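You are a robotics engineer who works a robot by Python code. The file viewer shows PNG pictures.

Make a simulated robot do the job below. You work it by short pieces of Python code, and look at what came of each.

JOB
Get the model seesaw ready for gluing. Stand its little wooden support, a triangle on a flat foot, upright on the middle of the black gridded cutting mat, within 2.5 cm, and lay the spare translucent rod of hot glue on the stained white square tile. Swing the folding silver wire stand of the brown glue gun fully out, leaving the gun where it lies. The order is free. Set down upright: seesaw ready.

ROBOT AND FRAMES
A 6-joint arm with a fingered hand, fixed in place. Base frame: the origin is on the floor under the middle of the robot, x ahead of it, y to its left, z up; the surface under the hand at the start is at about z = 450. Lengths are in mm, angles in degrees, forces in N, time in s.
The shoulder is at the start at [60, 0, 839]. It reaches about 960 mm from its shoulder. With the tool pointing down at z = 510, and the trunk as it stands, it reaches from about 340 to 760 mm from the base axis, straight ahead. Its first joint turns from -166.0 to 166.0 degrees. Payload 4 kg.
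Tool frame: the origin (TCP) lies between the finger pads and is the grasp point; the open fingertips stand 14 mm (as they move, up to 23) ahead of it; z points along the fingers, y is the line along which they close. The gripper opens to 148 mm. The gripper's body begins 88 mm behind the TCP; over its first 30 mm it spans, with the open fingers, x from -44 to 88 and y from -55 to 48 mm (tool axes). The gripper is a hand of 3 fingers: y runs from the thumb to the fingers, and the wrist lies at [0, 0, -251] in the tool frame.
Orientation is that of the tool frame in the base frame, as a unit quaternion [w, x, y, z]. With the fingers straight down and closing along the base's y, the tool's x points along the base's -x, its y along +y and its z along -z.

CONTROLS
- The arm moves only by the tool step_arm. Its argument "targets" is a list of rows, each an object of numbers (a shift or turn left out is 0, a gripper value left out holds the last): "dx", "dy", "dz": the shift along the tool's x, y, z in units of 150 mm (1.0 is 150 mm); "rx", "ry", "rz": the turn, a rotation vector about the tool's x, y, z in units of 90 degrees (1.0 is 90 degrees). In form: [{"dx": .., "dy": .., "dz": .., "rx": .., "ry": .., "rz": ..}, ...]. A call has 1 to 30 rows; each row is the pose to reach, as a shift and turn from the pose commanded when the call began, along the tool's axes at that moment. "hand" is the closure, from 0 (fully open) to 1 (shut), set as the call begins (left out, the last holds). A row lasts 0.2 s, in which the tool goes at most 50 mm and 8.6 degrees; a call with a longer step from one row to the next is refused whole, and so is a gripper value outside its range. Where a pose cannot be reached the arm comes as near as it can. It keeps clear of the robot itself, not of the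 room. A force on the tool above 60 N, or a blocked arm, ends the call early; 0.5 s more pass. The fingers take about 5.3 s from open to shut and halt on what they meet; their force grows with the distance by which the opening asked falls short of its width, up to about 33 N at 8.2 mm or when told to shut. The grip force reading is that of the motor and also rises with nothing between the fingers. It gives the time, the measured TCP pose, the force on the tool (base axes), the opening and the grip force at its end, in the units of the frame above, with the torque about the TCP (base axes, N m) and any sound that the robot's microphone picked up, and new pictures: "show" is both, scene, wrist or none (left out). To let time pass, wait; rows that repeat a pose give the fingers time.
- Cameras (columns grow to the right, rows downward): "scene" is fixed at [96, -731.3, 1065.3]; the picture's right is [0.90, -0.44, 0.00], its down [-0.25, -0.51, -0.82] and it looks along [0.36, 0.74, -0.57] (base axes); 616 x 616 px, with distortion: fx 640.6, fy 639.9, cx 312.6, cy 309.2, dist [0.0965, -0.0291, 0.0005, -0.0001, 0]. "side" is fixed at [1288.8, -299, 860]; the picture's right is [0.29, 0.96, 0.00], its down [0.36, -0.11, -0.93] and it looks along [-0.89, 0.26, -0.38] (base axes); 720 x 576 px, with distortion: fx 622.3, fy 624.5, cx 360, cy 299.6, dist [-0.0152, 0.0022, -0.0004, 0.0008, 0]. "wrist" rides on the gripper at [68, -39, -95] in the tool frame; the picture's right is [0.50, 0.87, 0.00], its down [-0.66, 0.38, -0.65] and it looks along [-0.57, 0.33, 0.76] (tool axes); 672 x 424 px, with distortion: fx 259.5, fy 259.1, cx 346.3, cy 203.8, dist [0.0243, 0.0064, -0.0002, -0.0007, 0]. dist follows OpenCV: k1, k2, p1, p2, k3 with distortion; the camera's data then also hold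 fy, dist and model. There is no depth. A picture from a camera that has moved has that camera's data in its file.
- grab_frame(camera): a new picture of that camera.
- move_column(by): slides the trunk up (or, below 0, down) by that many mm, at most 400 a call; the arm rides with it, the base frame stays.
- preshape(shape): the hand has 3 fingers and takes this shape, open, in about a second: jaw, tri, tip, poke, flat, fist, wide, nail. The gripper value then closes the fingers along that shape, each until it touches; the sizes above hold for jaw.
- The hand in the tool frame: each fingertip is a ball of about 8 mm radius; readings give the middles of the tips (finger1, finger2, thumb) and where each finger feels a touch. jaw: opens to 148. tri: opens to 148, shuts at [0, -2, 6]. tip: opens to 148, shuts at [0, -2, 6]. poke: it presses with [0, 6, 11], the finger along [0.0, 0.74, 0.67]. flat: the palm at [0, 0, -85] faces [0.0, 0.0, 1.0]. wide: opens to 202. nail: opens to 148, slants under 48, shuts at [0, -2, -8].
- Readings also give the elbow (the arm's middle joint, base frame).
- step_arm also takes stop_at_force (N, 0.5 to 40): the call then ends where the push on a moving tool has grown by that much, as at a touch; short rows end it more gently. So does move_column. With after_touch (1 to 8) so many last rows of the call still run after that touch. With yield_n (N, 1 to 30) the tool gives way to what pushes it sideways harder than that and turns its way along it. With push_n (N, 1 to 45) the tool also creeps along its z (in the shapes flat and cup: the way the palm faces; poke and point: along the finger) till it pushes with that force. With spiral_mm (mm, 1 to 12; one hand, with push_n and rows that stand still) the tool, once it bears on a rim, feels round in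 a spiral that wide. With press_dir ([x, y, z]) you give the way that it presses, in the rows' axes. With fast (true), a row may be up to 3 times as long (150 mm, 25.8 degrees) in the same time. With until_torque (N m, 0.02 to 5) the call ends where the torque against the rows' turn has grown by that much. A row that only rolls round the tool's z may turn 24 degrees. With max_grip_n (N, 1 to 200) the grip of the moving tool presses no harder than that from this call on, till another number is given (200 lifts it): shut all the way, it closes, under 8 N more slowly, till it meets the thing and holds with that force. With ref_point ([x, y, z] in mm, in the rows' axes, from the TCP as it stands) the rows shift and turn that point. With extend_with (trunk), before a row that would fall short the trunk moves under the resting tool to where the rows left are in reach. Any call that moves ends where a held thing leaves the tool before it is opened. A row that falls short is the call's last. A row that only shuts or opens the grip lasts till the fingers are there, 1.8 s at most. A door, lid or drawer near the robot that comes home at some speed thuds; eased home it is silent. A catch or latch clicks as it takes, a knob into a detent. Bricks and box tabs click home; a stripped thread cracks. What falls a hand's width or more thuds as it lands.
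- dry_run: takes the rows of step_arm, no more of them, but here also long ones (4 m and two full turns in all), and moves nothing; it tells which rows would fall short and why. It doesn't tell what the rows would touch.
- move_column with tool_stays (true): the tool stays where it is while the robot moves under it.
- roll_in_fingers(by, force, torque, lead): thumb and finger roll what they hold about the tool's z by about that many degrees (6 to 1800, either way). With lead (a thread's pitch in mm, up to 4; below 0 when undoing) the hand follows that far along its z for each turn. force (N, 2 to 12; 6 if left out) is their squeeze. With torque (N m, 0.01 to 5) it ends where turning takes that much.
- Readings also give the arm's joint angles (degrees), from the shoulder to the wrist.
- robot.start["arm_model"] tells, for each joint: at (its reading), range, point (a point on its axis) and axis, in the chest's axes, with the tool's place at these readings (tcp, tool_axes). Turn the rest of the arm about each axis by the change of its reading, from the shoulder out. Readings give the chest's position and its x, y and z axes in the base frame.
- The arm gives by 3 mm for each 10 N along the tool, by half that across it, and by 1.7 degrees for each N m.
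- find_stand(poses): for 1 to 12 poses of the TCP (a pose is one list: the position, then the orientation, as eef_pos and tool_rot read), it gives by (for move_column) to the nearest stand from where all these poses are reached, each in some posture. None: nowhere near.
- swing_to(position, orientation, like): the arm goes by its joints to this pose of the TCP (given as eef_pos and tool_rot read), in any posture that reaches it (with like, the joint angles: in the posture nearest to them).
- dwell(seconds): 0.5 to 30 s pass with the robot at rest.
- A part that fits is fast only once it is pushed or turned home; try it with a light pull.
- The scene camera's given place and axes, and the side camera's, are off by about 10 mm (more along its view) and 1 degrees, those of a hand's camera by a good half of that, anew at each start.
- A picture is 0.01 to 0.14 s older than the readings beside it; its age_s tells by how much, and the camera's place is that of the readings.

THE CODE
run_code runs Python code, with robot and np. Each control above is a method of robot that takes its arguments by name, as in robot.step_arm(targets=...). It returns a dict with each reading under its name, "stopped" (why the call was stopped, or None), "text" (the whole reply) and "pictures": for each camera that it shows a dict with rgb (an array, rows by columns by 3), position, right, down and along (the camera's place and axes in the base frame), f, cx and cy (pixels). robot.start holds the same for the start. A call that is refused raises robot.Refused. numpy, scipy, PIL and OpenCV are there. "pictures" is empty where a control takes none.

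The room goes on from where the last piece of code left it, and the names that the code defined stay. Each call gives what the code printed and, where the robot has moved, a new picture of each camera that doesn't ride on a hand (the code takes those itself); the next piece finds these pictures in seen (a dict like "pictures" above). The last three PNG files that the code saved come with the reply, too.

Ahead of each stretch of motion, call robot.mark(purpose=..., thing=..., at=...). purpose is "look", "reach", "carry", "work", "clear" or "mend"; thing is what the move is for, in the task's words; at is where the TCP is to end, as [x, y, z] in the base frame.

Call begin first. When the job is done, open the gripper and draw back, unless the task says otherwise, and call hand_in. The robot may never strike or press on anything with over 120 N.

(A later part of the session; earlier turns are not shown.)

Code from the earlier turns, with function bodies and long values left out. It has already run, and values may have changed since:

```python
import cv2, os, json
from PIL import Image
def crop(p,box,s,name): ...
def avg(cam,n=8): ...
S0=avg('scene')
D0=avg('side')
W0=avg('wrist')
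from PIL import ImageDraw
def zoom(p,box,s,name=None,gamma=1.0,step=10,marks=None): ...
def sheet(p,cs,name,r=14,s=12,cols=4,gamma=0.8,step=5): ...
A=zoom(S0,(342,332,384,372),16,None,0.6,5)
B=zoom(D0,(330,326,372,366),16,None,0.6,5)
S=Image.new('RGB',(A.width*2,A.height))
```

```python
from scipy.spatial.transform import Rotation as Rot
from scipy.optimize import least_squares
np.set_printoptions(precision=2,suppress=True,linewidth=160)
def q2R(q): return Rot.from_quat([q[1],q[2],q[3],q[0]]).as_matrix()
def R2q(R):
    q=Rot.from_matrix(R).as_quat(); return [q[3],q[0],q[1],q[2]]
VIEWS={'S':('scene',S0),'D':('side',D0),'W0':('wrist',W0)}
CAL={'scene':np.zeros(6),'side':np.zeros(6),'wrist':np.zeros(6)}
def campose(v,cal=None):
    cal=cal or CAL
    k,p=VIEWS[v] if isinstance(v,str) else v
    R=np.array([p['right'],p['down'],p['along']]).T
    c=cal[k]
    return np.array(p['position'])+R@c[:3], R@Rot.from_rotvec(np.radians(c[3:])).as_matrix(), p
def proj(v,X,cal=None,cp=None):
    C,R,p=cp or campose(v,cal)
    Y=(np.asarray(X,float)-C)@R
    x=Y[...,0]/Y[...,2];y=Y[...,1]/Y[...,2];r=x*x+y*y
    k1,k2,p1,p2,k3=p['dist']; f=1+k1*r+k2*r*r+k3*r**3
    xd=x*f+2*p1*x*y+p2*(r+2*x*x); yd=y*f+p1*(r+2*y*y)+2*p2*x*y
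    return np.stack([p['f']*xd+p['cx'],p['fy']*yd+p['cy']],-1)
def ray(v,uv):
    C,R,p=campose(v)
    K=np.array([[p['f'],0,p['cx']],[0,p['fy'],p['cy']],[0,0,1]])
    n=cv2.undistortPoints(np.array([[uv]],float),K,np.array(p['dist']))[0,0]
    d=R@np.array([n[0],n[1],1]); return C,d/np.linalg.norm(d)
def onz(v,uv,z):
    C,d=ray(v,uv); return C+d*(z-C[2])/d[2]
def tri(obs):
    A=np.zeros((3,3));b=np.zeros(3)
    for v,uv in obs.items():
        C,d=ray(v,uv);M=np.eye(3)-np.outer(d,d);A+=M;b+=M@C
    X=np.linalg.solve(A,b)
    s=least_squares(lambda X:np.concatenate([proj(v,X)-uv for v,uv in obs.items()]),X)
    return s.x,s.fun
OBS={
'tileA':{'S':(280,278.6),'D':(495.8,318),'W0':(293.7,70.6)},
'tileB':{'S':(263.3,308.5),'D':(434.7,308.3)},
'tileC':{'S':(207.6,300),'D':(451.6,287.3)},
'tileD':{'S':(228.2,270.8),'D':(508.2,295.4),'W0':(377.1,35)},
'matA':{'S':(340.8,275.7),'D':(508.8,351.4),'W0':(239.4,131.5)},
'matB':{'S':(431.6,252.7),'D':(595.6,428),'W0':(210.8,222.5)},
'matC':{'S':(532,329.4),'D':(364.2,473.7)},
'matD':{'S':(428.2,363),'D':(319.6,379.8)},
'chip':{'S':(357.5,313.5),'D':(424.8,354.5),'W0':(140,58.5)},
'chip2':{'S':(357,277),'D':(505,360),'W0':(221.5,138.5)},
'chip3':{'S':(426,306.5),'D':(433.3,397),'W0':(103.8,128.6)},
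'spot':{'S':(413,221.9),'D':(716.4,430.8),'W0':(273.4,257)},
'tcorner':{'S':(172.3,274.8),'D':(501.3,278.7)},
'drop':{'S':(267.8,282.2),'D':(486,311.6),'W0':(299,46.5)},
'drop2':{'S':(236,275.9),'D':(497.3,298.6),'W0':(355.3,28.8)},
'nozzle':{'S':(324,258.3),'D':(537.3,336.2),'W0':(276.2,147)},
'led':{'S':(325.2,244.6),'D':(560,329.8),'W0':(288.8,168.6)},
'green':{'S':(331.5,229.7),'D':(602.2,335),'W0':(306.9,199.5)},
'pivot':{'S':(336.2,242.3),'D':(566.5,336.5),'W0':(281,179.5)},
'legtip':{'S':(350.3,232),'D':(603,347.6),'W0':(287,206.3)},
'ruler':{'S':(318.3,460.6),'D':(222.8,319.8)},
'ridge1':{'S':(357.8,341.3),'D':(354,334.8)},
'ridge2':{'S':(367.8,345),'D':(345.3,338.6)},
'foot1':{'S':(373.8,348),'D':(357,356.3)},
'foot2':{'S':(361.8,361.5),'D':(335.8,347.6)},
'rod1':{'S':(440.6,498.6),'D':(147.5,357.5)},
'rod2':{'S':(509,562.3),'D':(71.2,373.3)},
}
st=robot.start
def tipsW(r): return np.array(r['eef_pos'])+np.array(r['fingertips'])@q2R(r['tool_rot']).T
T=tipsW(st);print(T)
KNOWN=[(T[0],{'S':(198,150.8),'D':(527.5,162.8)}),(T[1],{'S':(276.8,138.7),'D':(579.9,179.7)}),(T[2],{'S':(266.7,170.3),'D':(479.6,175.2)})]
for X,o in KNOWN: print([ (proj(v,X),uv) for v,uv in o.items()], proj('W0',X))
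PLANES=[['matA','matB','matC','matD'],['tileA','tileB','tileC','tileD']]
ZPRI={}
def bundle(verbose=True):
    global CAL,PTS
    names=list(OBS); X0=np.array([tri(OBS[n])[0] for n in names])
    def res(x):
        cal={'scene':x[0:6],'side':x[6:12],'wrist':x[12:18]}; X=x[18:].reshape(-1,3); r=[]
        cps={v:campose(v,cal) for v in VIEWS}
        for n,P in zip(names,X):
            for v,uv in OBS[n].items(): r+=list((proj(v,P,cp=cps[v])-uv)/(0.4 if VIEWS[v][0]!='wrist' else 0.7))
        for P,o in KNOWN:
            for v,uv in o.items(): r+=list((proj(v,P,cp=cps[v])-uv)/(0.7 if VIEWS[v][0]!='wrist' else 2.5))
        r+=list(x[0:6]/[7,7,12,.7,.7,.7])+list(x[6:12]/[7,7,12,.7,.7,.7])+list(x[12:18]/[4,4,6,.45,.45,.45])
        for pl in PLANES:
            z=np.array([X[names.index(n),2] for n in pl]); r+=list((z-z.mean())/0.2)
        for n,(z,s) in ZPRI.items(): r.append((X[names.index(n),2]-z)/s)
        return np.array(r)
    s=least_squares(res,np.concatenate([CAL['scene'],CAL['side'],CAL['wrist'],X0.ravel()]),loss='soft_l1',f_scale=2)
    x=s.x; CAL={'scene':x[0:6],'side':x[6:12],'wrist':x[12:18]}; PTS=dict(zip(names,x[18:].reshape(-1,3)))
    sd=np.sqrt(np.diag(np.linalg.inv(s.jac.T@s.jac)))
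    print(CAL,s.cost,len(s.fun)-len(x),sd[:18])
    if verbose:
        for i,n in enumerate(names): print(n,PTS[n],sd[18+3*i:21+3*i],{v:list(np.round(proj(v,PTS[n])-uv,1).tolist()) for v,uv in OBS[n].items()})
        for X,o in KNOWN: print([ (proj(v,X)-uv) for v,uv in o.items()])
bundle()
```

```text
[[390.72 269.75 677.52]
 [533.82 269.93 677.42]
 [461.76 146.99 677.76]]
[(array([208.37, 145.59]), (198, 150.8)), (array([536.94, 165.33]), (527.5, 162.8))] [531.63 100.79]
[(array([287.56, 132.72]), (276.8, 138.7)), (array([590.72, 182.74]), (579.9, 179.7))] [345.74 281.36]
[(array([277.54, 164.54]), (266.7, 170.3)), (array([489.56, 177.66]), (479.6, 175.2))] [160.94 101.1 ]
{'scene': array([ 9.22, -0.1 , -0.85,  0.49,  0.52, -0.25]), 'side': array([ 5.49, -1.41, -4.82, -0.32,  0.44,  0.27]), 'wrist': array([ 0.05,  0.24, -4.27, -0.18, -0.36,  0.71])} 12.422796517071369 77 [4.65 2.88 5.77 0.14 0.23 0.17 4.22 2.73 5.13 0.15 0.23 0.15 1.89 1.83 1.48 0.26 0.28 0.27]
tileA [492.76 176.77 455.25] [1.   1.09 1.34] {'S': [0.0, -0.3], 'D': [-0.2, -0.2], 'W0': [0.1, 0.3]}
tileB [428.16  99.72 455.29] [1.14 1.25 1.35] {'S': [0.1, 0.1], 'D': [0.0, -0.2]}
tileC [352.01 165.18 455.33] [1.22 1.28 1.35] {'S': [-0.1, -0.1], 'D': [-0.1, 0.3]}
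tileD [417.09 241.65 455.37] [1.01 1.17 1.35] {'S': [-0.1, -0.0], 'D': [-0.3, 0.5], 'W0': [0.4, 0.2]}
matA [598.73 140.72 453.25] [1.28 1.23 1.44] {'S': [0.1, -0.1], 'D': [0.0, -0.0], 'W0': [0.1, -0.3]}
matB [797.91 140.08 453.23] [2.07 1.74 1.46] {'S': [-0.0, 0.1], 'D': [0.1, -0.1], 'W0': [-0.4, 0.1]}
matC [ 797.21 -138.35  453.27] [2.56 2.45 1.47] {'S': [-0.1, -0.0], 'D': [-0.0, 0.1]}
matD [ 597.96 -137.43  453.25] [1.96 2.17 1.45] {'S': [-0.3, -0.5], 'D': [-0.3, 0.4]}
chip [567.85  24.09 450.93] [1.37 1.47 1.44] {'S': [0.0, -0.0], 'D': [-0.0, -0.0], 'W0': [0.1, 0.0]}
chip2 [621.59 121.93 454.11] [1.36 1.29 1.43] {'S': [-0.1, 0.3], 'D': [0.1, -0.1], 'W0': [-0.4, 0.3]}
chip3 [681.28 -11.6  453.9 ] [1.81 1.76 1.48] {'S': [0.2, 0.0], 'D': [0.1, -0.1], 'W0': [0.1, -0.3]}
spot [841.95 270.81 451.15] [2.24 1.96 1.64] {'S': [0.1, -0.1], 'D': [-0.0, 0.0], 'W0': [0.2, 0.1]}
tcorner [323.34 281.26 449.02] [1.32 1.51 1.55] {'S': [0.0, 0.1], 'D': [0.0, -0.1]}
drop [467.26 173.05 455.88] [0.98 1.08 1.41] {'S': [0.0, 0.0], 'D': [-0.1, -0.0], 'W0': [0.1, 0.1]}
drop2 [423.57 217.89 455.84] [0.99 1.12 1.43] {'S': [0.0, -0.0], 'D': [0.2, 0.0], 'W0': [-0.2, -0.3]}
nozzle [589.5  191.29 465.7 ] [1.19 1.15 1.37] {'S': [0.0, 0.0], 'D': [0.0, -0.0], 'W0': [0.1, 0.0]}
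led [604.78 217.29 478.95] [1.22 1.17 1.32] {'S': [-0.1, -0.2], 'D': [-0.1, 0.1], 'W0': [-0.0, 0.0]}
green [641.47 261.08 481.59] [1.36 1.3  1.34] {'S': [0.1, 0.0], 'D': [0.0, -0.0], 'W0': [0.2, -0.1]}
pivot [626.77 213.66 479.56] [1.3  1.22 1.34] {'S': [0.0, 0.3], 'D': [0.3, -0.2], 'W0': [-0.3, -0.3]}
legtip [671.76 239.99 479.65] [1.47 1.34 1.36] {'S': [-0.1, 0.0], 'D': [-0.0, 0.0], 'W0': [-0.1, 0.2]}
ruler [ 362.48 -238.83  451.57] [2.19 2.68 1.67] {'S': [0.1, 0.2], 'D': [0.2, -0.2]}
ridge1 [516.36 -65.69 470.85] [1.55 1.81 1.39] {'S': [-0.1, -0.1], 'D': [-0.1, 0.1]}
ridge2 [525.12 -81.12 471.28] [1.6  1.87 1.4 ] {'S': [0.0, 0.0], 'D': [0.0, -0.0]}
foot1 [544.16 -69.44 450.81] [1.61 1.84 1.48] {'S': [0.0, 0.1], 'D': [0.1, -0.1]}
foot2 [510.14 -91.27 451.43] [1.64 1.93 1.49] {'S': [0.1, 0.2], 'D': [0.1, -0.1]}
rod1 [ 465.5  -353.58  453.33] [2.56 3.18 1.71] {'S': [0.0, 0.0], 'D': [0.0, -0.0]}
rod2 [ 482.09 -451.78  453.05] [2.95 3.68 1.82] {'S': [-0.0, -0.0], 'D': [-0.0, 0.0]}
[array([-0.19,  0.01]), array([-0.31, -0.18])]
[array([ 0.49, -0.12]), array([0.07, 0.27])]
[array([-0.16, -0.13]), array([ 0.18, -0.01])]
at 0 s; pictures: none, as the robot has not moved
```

```python
R0=np.array([[-1,0,0],[0,1,0],[0,0,-1.]])
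def Rz(a): return Rot.from_euler('z',a,degrees=True).as_matrix()
def down(psi): return Rz(psi)@R0
CMD={'p':np.array(st['eef_pos'],float),'R':q2R(st['tool_rot'])}
LAST=st
def rows_of(poses):
    out=[]
    for p,R in poses:
        d=CMD['R'].T@(np.array(p)-CMD['p'])/150; rv=np.degrees(Rot.from_matrix(CMD['R'].T@R).as_rotvec())/90
        out.append(dict(dx=float(d[0]),dy=float(d[1]),dz=float(d[2]),rx=float(rv[0]),ry=float(rv[1]),rz=float(rv[2])))
    return out
def path(ctrl,R1=None,n=None,vmax=40,wmax=7,rspan=(0,1)):
    # Bezier path from the commanded pose, eased
    P=np.array([CMD['p']]+[np.array(c,float) for c in ctrl]); R1=CMD['R'] if R1 is None else R1
    from scipy.special import comb
    t=np.linspace(0,1,600)[:,None]; m=len(P)-1
    B=sum(comb(m,i)*t**i*(1-t)**(m-i)*P[i] for i in range(m+1))
    L=np.r_[0,np.cumsum(np.linalg.norm(np.diff(B,axis=0),axis=1))]
    rv=Rot.from_matrix(CMD['R'].T@R1).as_rotvec()
    if n is None: n=int(max(2,np.ceil(1.5*L[-1]/vmax),np.ceil(1.5*np.degrees(np.linalg.norm(rv))/wmax/(rspan[1]-rspan[0]))))
    out=[]
    for i in range(1,n+1):
        u=i/n; s=3*u*u-2*u**3; w=np.clip((u-rspan[0])/(rspan[1]-rspan[0]),0,1); w=3*w*w-2*w**3
        out.append((np.array([np.interp(s*L[-1],L,B[:,k]) for k in range(3)]),CMD['R']@Rot.from_rotvec(rv*w).as_matrix()))
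    return out
def go(poses,hand=None,**kw):
    global LAST
    rows=rows_of(poses)
    if hand is not None: kw['hand']=hand
    r=robot.step_arm(targets=rows,**kw); LAST=r
    if r['stopped'] or 'push_n' in kw or 'yield_n' in kw:
        CMD['p']=np.array(r['eef_pos'],float); CMD['R']=q2R(r['tool_rot'])
    else:
        CMD['p']=np.array(poses[-1][0],float); CMD['R']=poses[-1][1]
    print(r['text']); print('cmd',CMD['p'],'tips',tipsW(r).round(1).tolist())
    return r
tgt=[521.5,-73,515]
ps=path([[500,20,660],[521.5,-73,600],tgt],down(-59),n=18)
print(robot.dry_run(targets=rows_of(ps))['text'])
robot.mark(purpose='reach',thing='little wooden support',at=[521.5,-73,468])
r=go(ps,hand=0.68)
W1=avg('wrist',4);S1=avg('scene',4);D1=avg('side',4);R1_=r
VIEWS['W1']=('wrist',W1)
zoom(W1,(0,0,672,424),2,'a.png',0.8,50,marks=[proj('W1',PTS[n]) for n in PTS])
```

```text
every row is in reach
fingertips at the last pose, as now bent (base frame): [[519.0, 9.0, 510.0], [592.0, -113.0, 510.0], [450.0, -115.0, 510.0]]
clock: 4.8
eef_pos: [520.7, -73.1, 515.4]
tool_rot: [-0.002, 0.493, 0.87, 0.001]
ft_force: [-0.4, 0.6, 0.7]
moment: [-0.02, 0.0, 0.03]
grip_width: 47.4
grasp_force: 0.1
shape: jaw
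fingertips: [[27.2, 16.7, 5.9], [-26.8, 15.5, 5.9], [-0.2, -31.8, 5.4]]
joint angles: [9.3, 51.9, 0.0, 109.6, -4.5, 21.4, -46.5]
elbow: [388.1, -52.5, 1051.7]
joints allow a turn about the tool's z of: [220.0, -120.0]
trunk travel left (down, up): [-270.0, 320.0]
chest position: [0.5, 0.1, 838.5]
chest axes: [[1.0, 0.0, -0.0007], [0.0, 1.0, -0.0002], [0.0007, 0.0002, 1.0]]
cmd [521.5 -73.  515. ] tips [[521.0, -41.2, 509.6], [547.8, -88.1, 509.4], [493.5, -89.6, 510.0]]
at 5 s; pictures: scene, side, a.png
```

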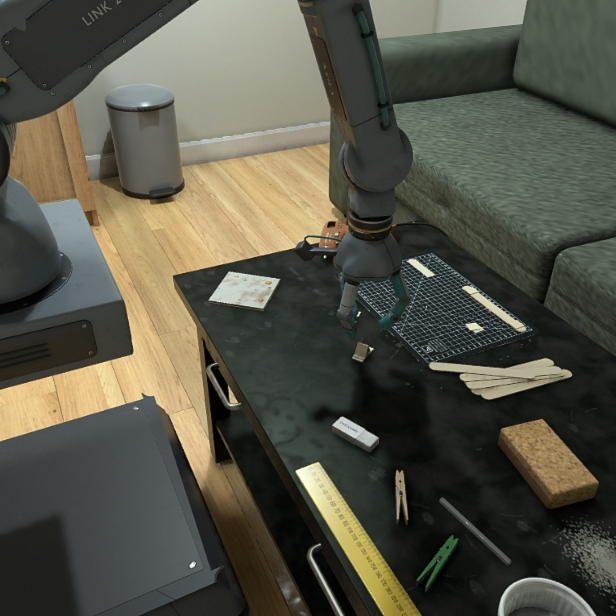

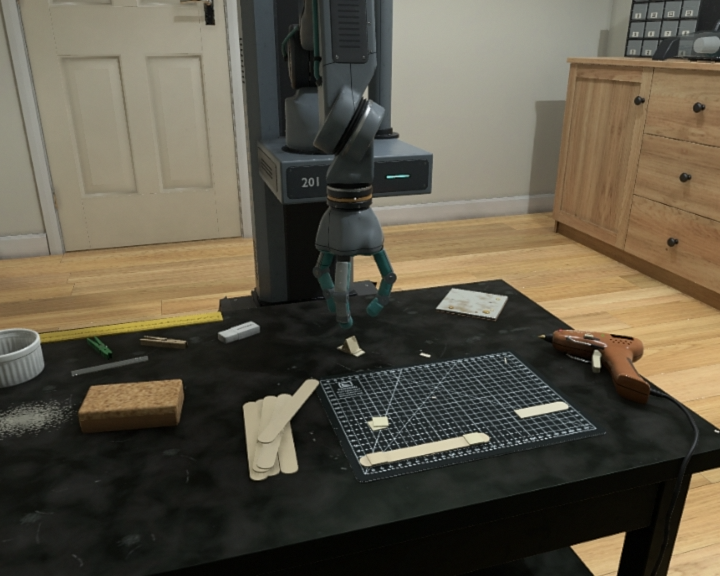

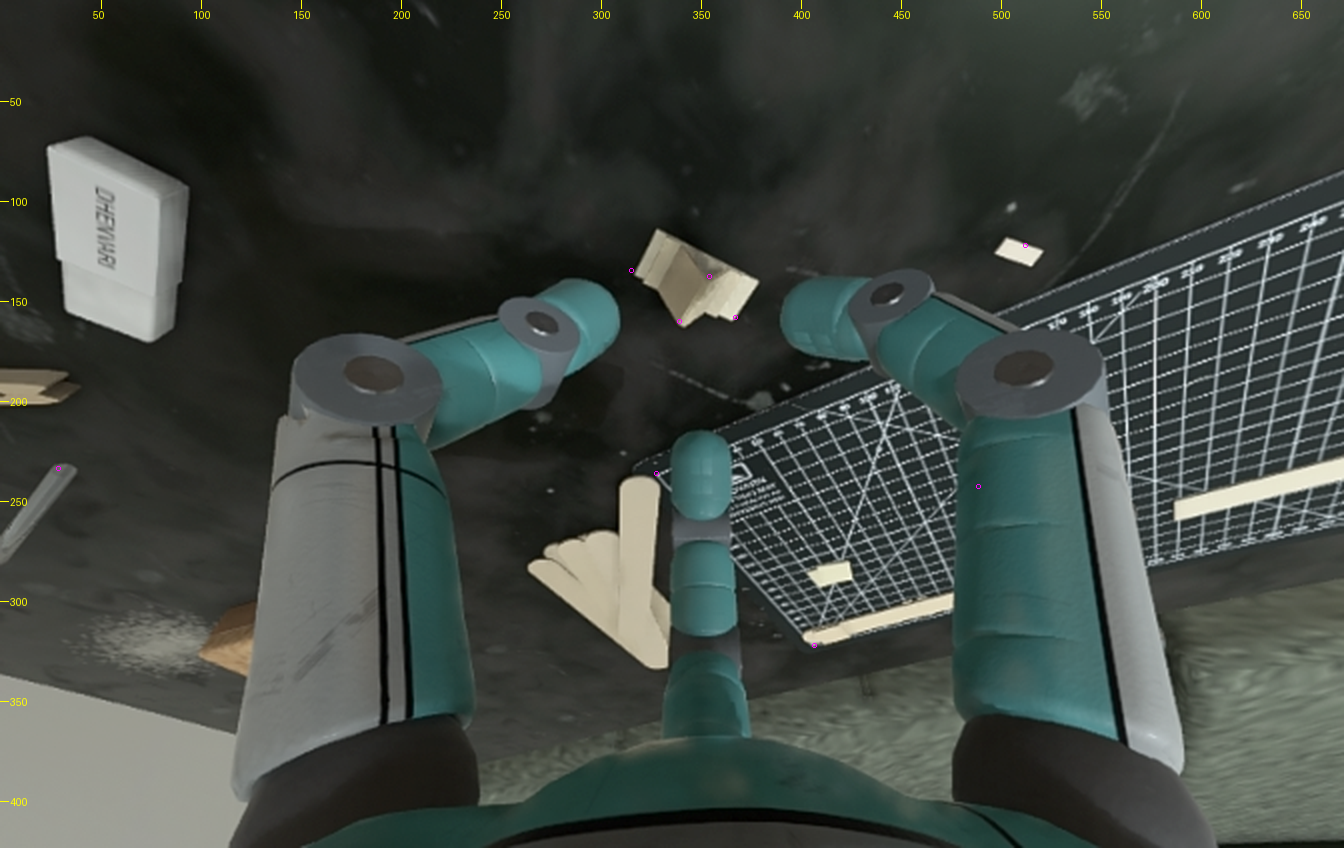

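```python
zoom(W1,(305,105,390,172),14,'a.png',0.9,5)
T=tipsW(R1_)
sheet(W1,[proj('W1',PTS[n]) for n in ['chip','matD','matC','rod1']]+[proj('W1',t) for t in T],'b.png',r=24,s=7,step=10)
A=zoom(S1,(330,295,400,365),10,None,0.6,5,marks=proj('S',T));B=zoom(D1,(322,290,392,360),10,None,0.6,5,marks=proj('D',T))
def side(ims,name):
    S=Image.new('RGB',(sum(i.width for i in ims),max(i.height for i in ims)));x=0
    for i in ims: S.paste(i,(x,0));x+=i.width
    S.save(name)
side([A,B],'c.png');print(proj('W1',T),proj('S',T),proj('D',T))
```

```text
[[407.8  159.89]
 [348.29 229.16]
 [287.54 161.3 ]] [[353.72 311.45]
 [384.79 323.34]
 [353.47 332.84]] [[371.21 309.43]
 [344.61 321.13]
 [333.39 305.87]]
at 5 s; pictures: a.png, b.png, c.png
```

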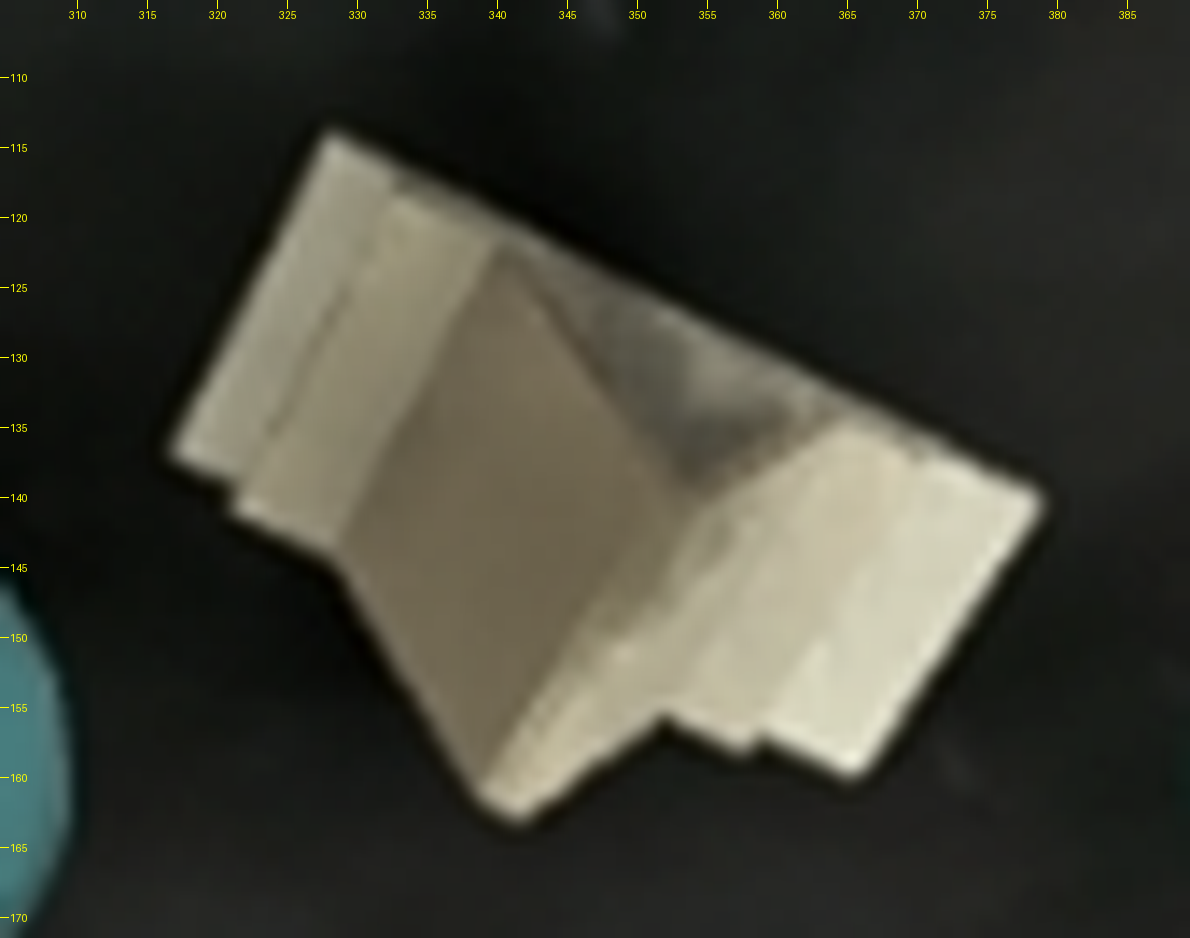

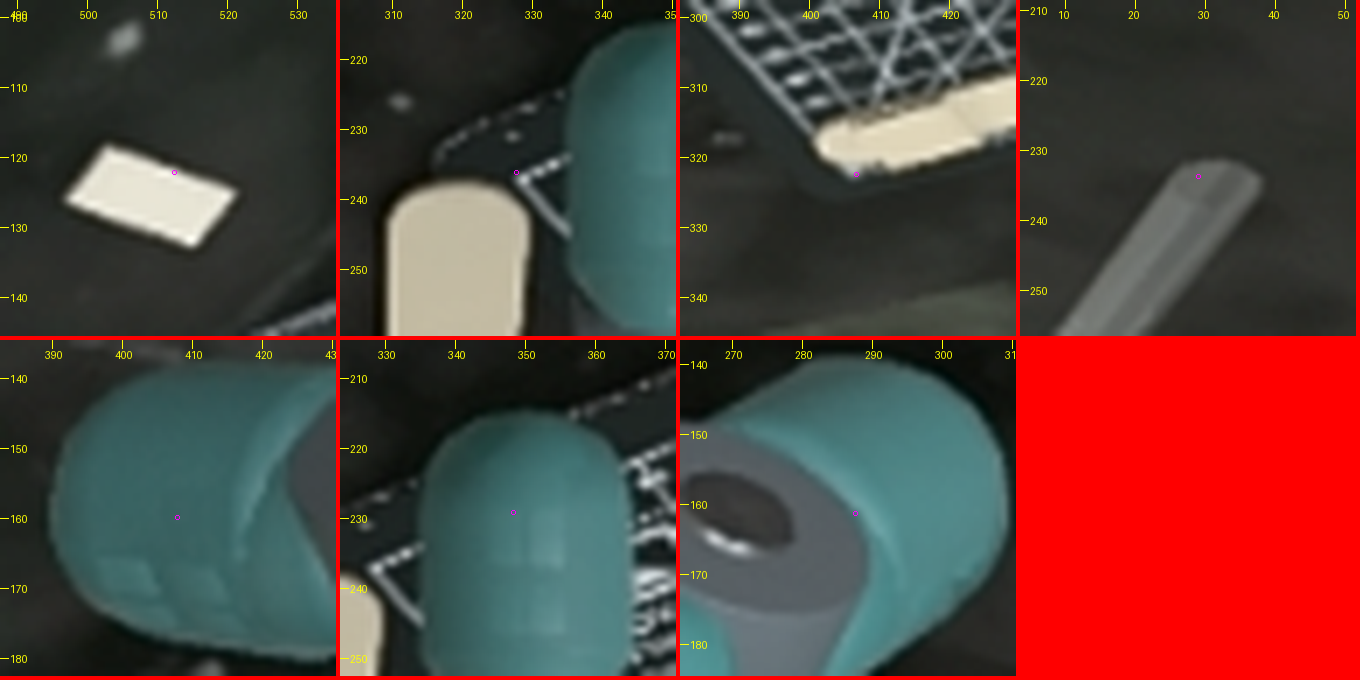

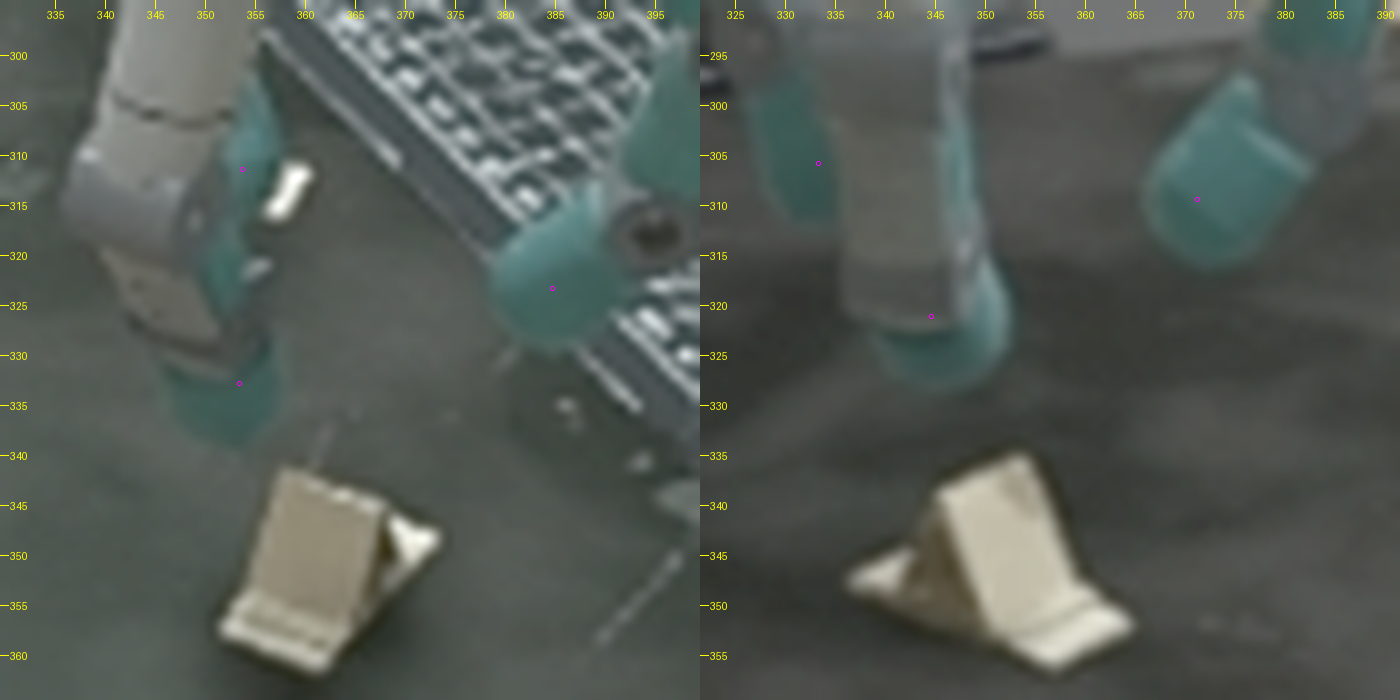

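```python
for n,uv in {'chip':(509,125.5),'matD':(327.8,237),'matC':(406,323),'rod1':(31.5,234.5),'ridge1':(353.7,141),'ridge2':(340,162.3),'foot1':(365.6,160.3),'foot2':(316.4,137.2)}.items(): OBS[n]['W1']=uv
OBS['foot3']={'S':(351,357.2),'W1':(328,113.7)}
OBS['foot4']={'D':(365.2,351.8),'W1':(379.3,140.3)}
KNOWN+= [(T[0],{'D':(372.4,309.9),'W1':(409,158.5)}),(T[1],{'S':(384.5,323.4),'D':(345.6,322),'W1':(350,229.5)}),(T[2],{'S':(352.3,333),'W1':(289.3,159.5)})]
bundle()
for uv,z in [((340,122),453.2),((328.3,144.3),453.2),((364.5,134.7),453.2),((333,118.5),453.2),((320.7,141),453.2),((357.5,158.5),453.2)]: print(onz('W1',uv,z))
```

```text
{'scene': array([10.1 , -1.02, -3.98,  0.42,  0.52, -0.38]), 'side': array([ 6.05, -2.62, -7.61, -0.38,  0.33,  0.31]), 'wrist': array([-0.89,  0.7 , -6.32, -0.16, -0.3 ,  0.59])} 18.54045399514002 109 [2.95 2.22 2.11 0.12 0.16 0.09 2.33 2.31 1.79 0.14 0.14 0.08 0.64 0.75 0.65 0.15 0.15 0.11]
tileA [492.99 175.5  455.45] [0.71 0.69 0.63] {'S': [0.0, -0.2], 'D': [-0.3, -0.2], 'W0': [0.1, 0.4]}
tileB [428.39  98.32 455.49] [0.76 0.74 0.63] {'S': [0.1, 0.1], 'D': [0.1, -0.1]}
tileC [352.05 163.7  455.52] [0.83 0.85 0.64] {'S': [-0.1, -0.1], 'D': [-0.1, 0.3]}
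tileD [416.93 240.41 455.54] [0.74 0.73 0.64] {'S': [-0.2, -0.0], 'D': [-0.3, 0.4], 'W0': [0.2, 0.4]}
matA [599.34 139.46 453.92] [0.79 0.74 0.65] {'S': [0.2, -0.2], 'D': [-0.0, -0.2], 'W0': [0.0, -0.2]}
matB [798.94 139.13 453.92] [1.03 1.07 0.67] {'S': [0.0, 0.1], 'D': [0.1, -0.2], 'W0': [-0.5, 0.0]}
matC [ 798.49 -139.64  454.04] [1.11 0.93 0.67] {'S': [-0.2, 0.1], 'D': [-0.0, 0.2], 'W1': [0.0, -0.2]}
matD [ 598.88 -138.93  453.97] [0.78 0.68 0.65] {'S': [-0.3, -0.5], 'D': [-0.3, 0.5], 'W1': [-0.1, 0.1]}
chip [568.52  22.36 451.53] [0.6  0.57 0.65] {'S': [0.1, 0.1], 'D': [-0.3, -0.0], 'W0': [0.2, 0.0], 'W1': [0.3, -0.1]}
chip2 [622.25 120.74 454.58] [0.8  0.76 0.73] {'S': [-0.1, 0.3], 'D': [0.1, -0.1], 'W0': [-0.3, 0.3]}
chip3 [682.26 -12.98 454.69] [0.85 0.78 0.75] {'S': [0.2, 0.0], 'D': [0.0, -0.1], 'W0': [0.3, -0.3]}
spot [842.81 270.19 451.52] [1.15 1.32 0.94] {'S': [0.0, -0.0], 'D': [-0.0, -0.0], 'W0': [0.1, -0.1]}
tcorner [323.19 279.92 448.94] [0.95 1.09 0.98] {'S': [0.0, 0.1], 'D': [0.0, -0.0]}
drop [467.4  171.71 456.09] [0.68 0.67 0.75] {'S': [-0.0, 0.1], 'D': [-0.1, -0.0], 'W0': [0.1, 0.2]}
drop2 [423.47 216.62 455.92] [0.69 0.71 0.81] {'S': [-0.1, 0.0], 'D': [0.1, 0.0], 'W0': [-0.3, -0.1]}
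nozzle [589.98 190.24 466.02] [0.8  0.77 0.72] {'S': [0.1, 0.0], 'D': [0.0, -0.0], 'W0': [0.1, -0.0]}
led [605.26 216.34 479.26] [0.83 0.81 0.73] {'S': [-0.1, -0.2], 'D': [-0.0, 0.1], 'W0': [-0.1, -0.1]}
green [641.95 260.28 481.86] [0.92 0.91 0.75] {'S': [0.1, 0.0], 'D': [0.0, -0.1], 'W0': [0.1, -0.3]}
pivot [627.3  212.73 479.9 ] [0.86 0.85 0.75] {'S': [0.1, 0.3], 'D': [0.3, -0.2], 'W0': [-0.3, -0.4]}
legtip [672.33 239.17 479.99] [0.93 0.93 0.76] {'S': [-0.1, 0.0], 'D': [0.0, 0.0], 'W0': [-0.2, 0.1]}
ruler [ 363.01 -240.97  452.4 ] [0.96 0.87 0.88] {'S': [0.1, 0.2], 'D': [0.2, -0.2]}
ridge1 [517.15 -67.32 471.63] [0.59 0.53 0.67] {'S': [0.1, -0.2], 'D': [-0.1, 0.1], 'W1': [-0.0, -0.2]}
ridge2 [525.86 -82.39 471.84] [0.62 0.56 0.66] {'S': [-0.1, -0.0], 'D': [0.2, 0.1], 'W1': [-0.3, 0.1]}
foot1 [544.66 -71.33 451.54] [0.64 0.58 0.69] {'S': [0.0, 0.2], 'D': [-0.2, -0.1], 'W1': [0.5, -0.0]}
foot2 [511.07 -92.62 452.02] [0.6  0.58 0.69] {'S': [0.1, 0.1], 'D': [0.4, -0.0], 'W1': [-0.4, -0.0]}
rod1 [ 466.43 -355.7   454.29] [0.9  0.87 0.73] {'S': [-0.0, 0.0], 'D': [0.1, 0.1], 'W1': [-0.1, 0.2]}
rod2 [ 483.14 -454.14  454.31] [1.19 1.03 0.93] {'S': [-0.0, -0.0], 'D': [-0.0, 0.0]}
foot3 [501.2  -76.68 452.44] [0.64 0.6  0.94] {'S': [0.2, -0.1], 'W1': [-0.1, -0.2]}
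foot4 [535.12 -56.11 451.4 ] [0.68 0.57 0.75] {'D': [-0.2, 0.0], 'W1': [0.3, -0.0]}
[array([-0.16,  0.03]), array([0.16, 0.06])]
[array([0.36, 0.06]), array([0.34, 0.56])]
[array([-0.38,  0.06]), array([0.65, 0.38])]
[array([-0.36, -0.29]), array([-0.43,  1.34])]
[array([-0.66, -0.03]), array([-0.08, -0.68]), array([-0.47, -1.4 ])]
[array([ 0.28, -0.22]), array([1.04, 1.47])]
[509.58 -72.71 453.2 ]
[519.27 -87.85 453.2 ]
[525.41 -62.95 453.2 ]
[505.33 -75.43 453.2 ]
[514.58 -91.01 453.2 ]
[539.26 -75.69 453.2 ]
at 5 s; pictures: none, as the robot has not moved
```

```python
robot.mark(purpose='reach',thing='little wooden support',at=[524.8,-73.4,468])
r=go(path([[524.8,-73.4,495],[524.8,-73.4,468]],down(-58),n=7),hand=0.77)
r=go([(CMD['p'].copy(),CMD['R'])],hand=1.0,max_grip_n=4)
W2=avg('wrist',2);zoom(W2,(230,100,470,300),5,'a.png',0.9,20)
```

```text
clock: 6.8
eef_pos: [523.6, -74.1, 469.4]
tool_rot: [-0.001, 0.486, 0.874, 0.001]
ft_force: [-0.8, -0.5, -0.8]
moment: [-0.01, 0.05, 0.0]
grip_width: 34.2
grasp_force: 0.1
shape: jaw
fingertips: [[21.2, 12.3, 4.4], [-21.9, 11.8, 5.1], [-0.1, -24.5, 5.3]]
joint angles: [9.1, 58.3, 0.0, 106.9, -3.9, 17.0, -45.7]
elbow: [409.3, -55.5, 1012.0]
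joints allow a turn about the tool's z of: [220.0, -120.0]
trunk travel left (down, up): [-270.0, 320.0]
chest position: [0.5, 0.1, 838.5]
chest axes: [[1.0, 0.0, -0.0007], [0.0, 1.0, -0.0002], [0.0007, 0.0002, 1.0]]
cmd [524.8 -73.4 468. ] tips [[522.9, -49.6, 465.1], [545.2, -86.5, 464.2], [502.8, -87.1, 464.1]]
clock: 8.2
eef_pos: [523.1, -74.3, 469.2]
tool_rot: [-0.001, 0.486, 0.874, 0.001]
ft_force: [0.5, 1.0, 1.6]
mean force: [-0.11, 0.11, 0.6]
moment: [0.03, -0.02, 0.01]
grip_width: 12.7
grasp_force: 3.7
shape: jaw
fingertips: [[13.1, 7.6, 6.6], [-12.9, 8.6, 6.1], [0.2, -12.9, 5.4]]
touch: [[9.2, 4.0, 8.3], [-9.1, 4.3, 8.0], [-0.6, -7.9, 8.4]]
joint angles: [9.1, 58.4, 0.0, 107.0, -3.8, 17.0, -45.7]
elbow: [409.3, -55.5, 1012.0]
joints allow a turn about the tool's z of: [220.0, -120.0]
trunk travel left (down, up): [-270.0, 320.0]
chest position: [0.5, 0.1, 838.5]
chest axes: [[1.0, 0.0, -0.0007], [0.0, 1.0, -0.0002], [0.0007, 0.0002, 1.0]]
cmd [524.8 -73.4 468. ] tips [[522.6, -59.1, 462.6], [537.2, -80.7, 463.1], [512.0, -80.9, 463.8]]
at 8 s; pictures: scene, side, a.png
```

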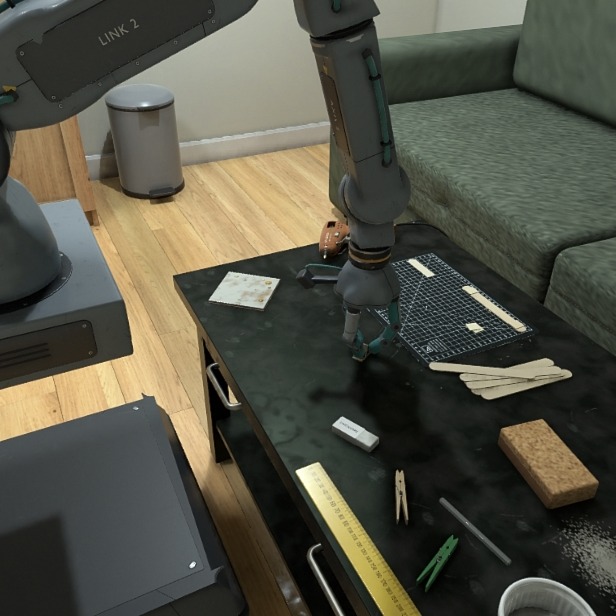

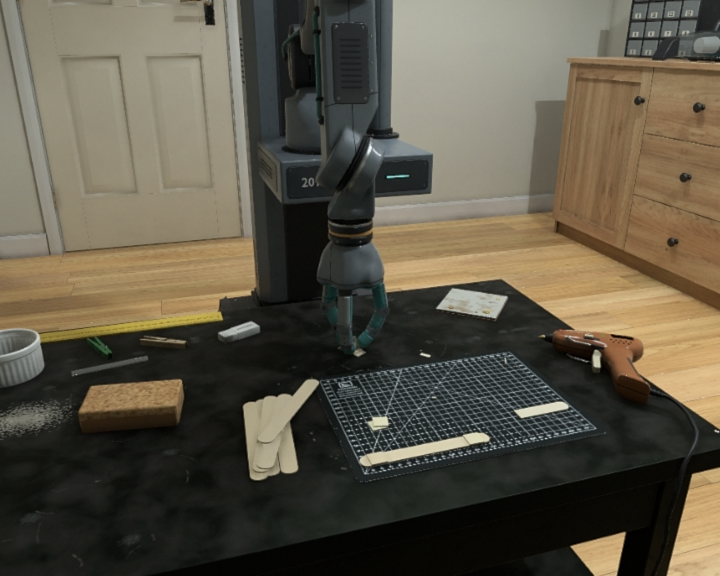

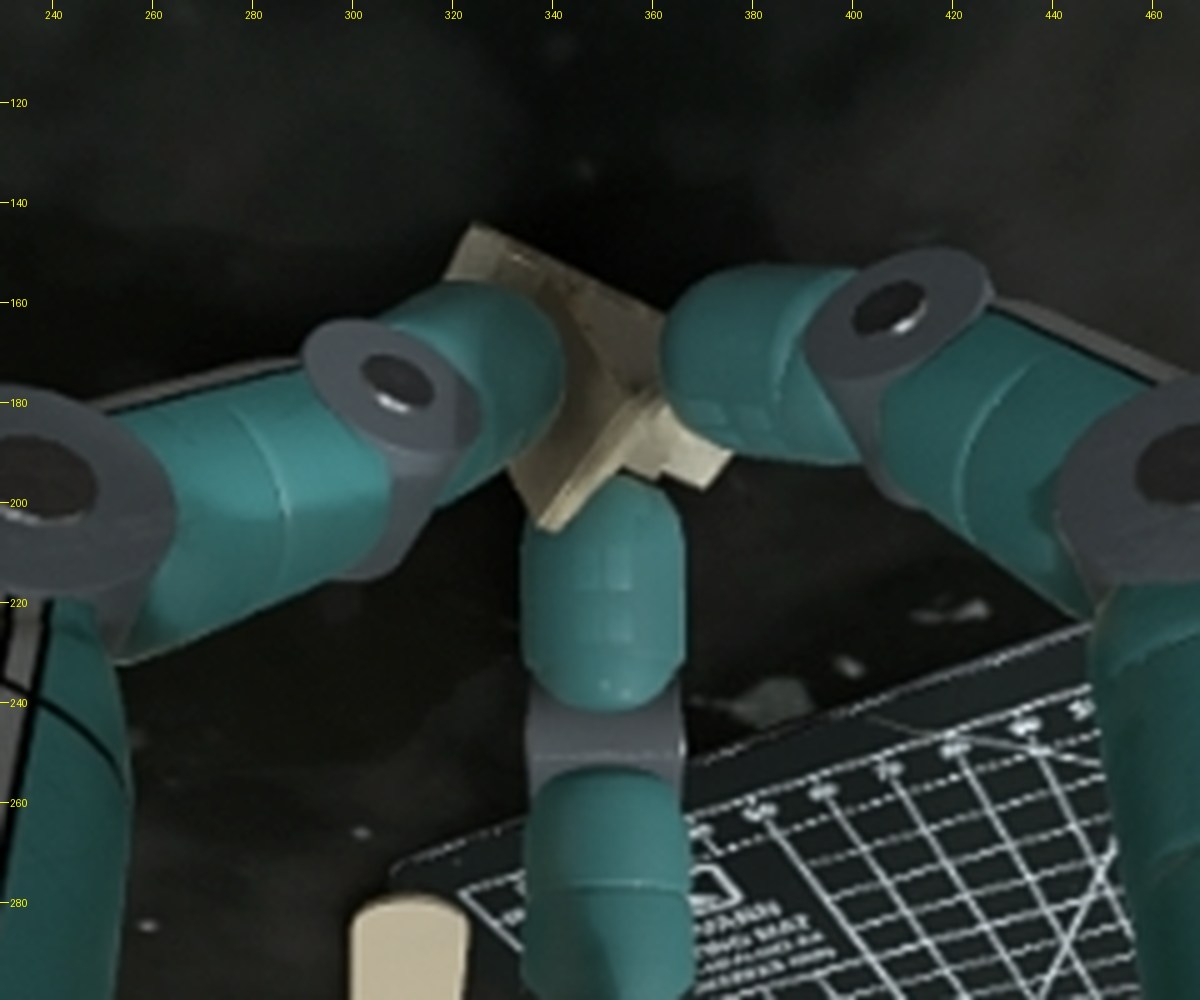

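```python
ps=path([[524.8,-73.4,520],[700.5,1,525],[700.5,1,479]],None,n=14)
d=robot.dry_run(targets=rows_of(ps+[([700.5,1,469],CMD['R'])]));print(d['text'])
if 'every row is in reach' in d['text']:
    robot.mark(purpose='carry',thing='little wooden support',at=[700.5,1,472])
    r=go(ps)
    W3=avg('wrist',3);VIEWS['W3']=('wrist',W3);zoom(W3,(230,100,470,300),5,'a.png',0.9,20)
    zoom(W3,(0,0,672,424),2,'b.png',0.8,50,marks=[proj('W3',PTS[n]) for n in PTS])
```

```text
every row is in reach
fingertips at the last pose, as now bent (base frame): [[700.0, 16.0, 464.0], [713.0, -6.0, 464.0], [689.0, -6.0, 464.0]]
clock: 9.6
eef_pos: [560.0, -58.8, 500.8]
tool_rot: [0.0, 0.486, 0.874, 0.0]
ft_force: [-0.7, -0.2, -0.7]
moment: [0.01, -0.02, 0.01]
grip_width: 0.9
grasp_force: 0.0
shape: jaw
fingertips: [[7.8, 5.7, 5.7], [-7.6, 4.3, 6.3], [-0.1, -6.9, 6.6]]
joint angles: [6.8, 56.3, 0.0, 100.7, -6.6, 26.6, -45.5]
elbow: [403.5, -38.0, 1023.4]
joints allow a turn about the tool's z of: [220.0, -120.0]
trunk travel left (down, up): [-270.0, 320.0]
chest position: [0.6, 0.1, 838.5]
chest axes: [[1.0, -0.0001, -0.0008], [0.0001, 1.0, -0.0003], [0.0008, 0.0003, 1.0]]
stopped in row 5: the held thing left the tool; the commanded pose is now the measured one
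cmd [560.  -58.8 500.8] tips [[560.7, -49.2, 495.1], [567.7, -63.0, 494.5], [554.2, -62.5, 494.2]]
at 10 s; pictures: scene, side, a.png, b.png
```

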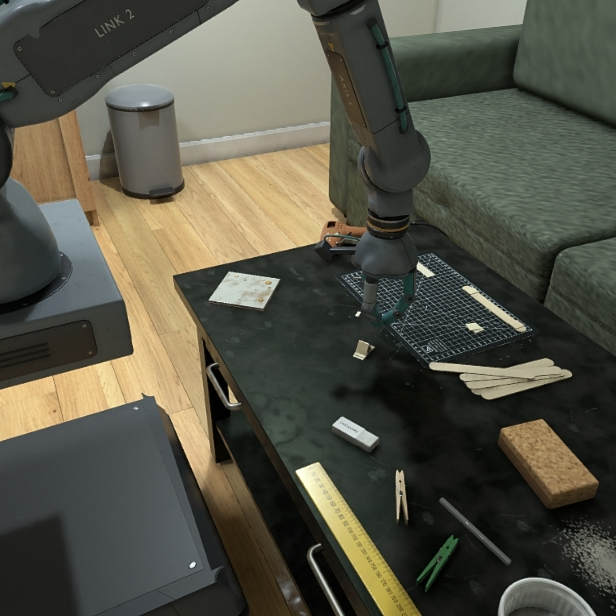

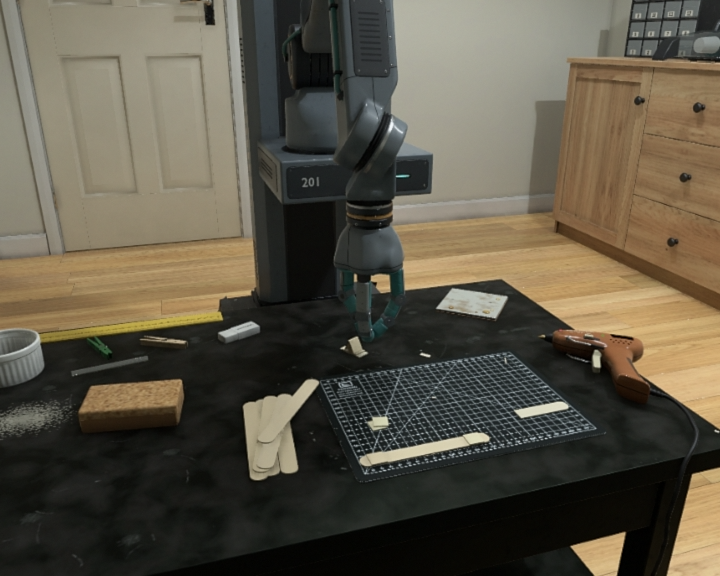

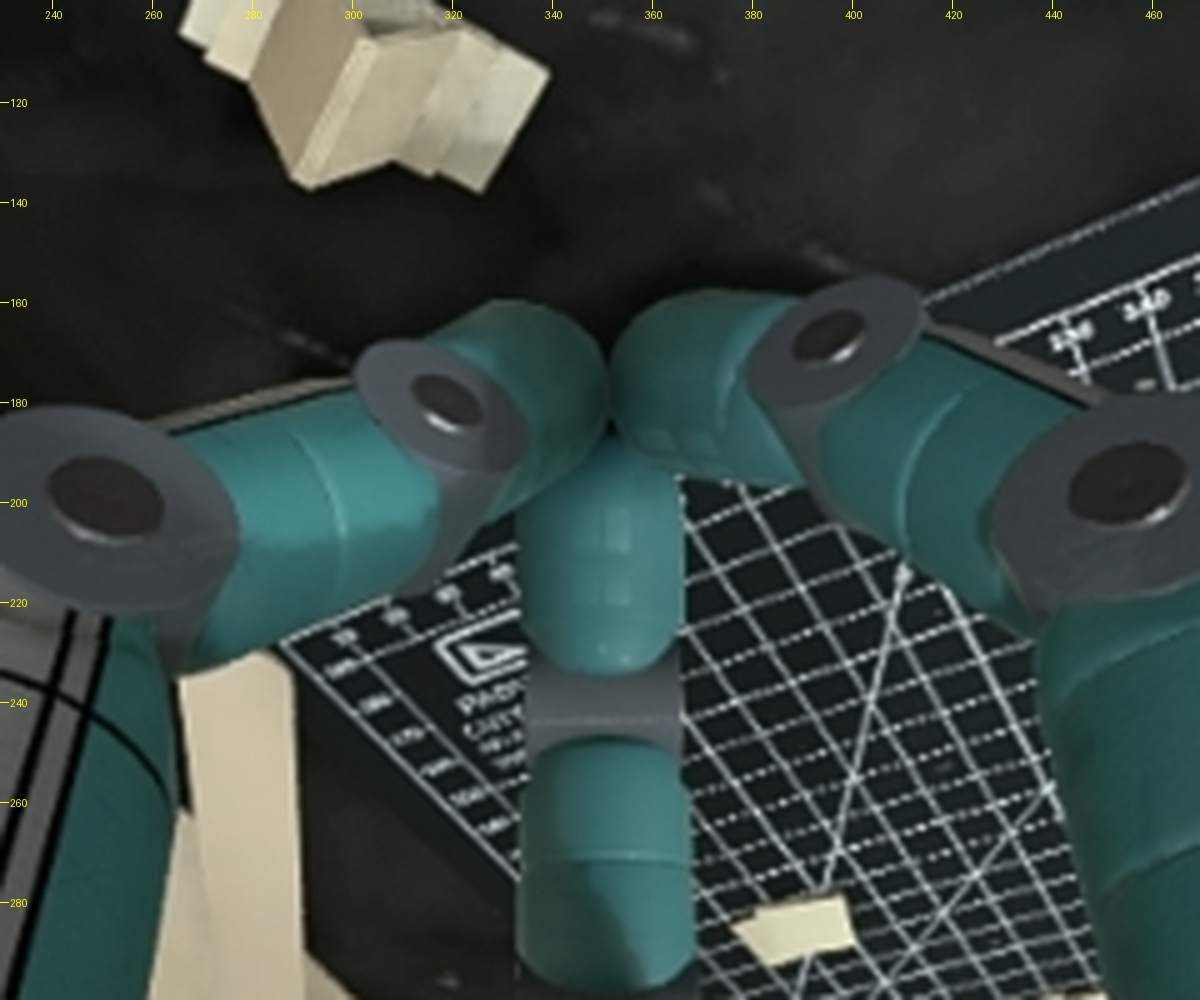

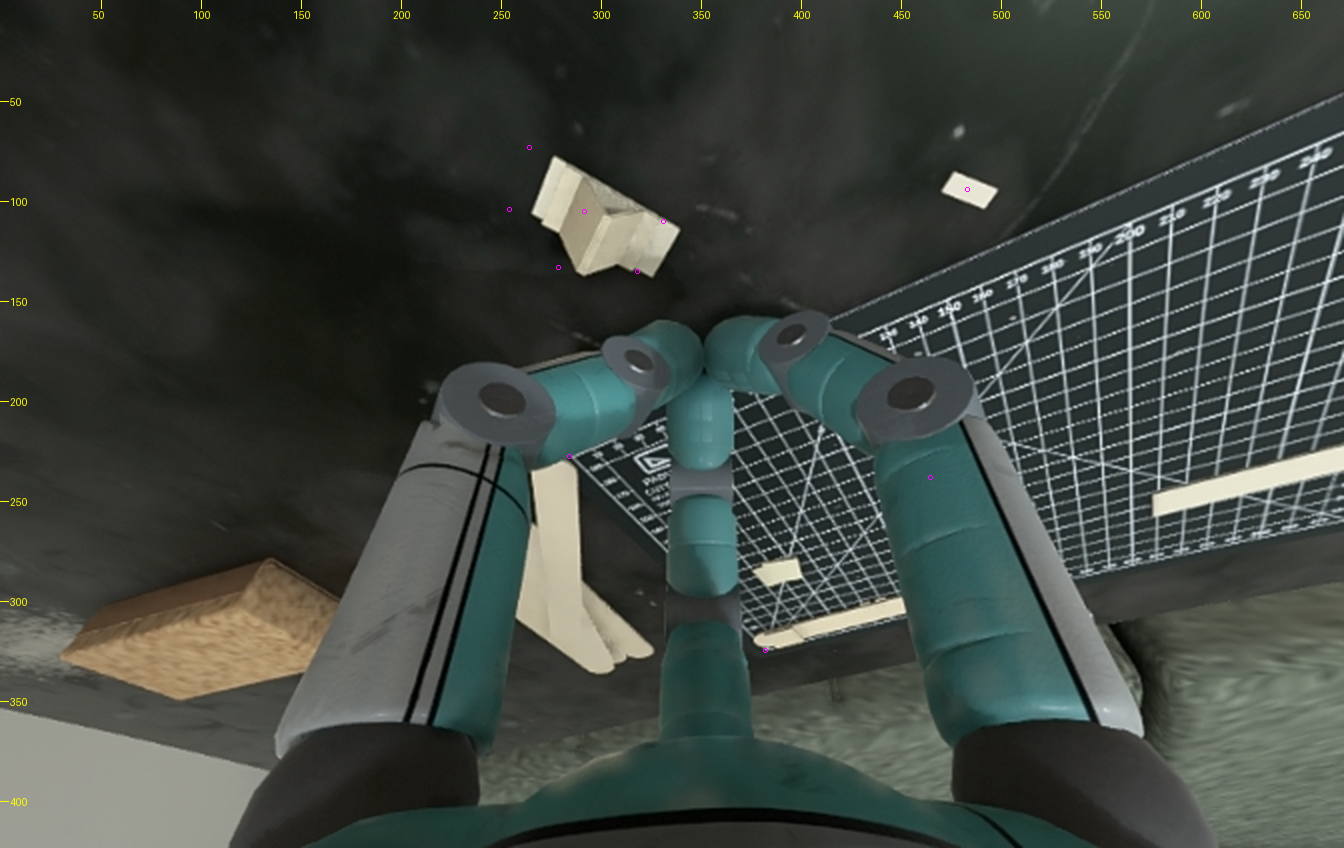

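```python
zoom(W3,(255,68,350,146),12,'a.png',0.9,5)
S3=avg('scene',4);D3=avg('side',4)
A=zoom(S3,(342,332,384,372),16,None,0.6,5);B=zoom(D3,(333,326,375,366),16,None,0.6,5);side([A,B],'b.png')
f=np.array([onz('W3',uv,451.9) for uv in [(276.5,77),(265,106),(325.7,138),(339.6,113.7)]]);print(f,f.mean(0))
g=np.array([onz('W3',uv,471.7) for uv in [(303,107),(289.5,136.5)]]);print(g,g.mean(0))
v=f[2]+f[3]-f[0]-f[1];print(np.degrees(np.arctan2(v[1],v[0])))
```

```text
[[505.76 -72.48 451.9 ]
 [514.71 -88.06 451.9 ]
 [548.25 -68.1  451.9 ]
 [539.07 -52.83 451.9 ]] [526.95 -70.37 451.9 ]
[[520.61 -62.93 471.7 ]
 [530.17 -78.51 471.7 ]] [525.39 -70.72 471.7 ]
30.65019671472867
at 10 s; pictures: a.png, b.png
```

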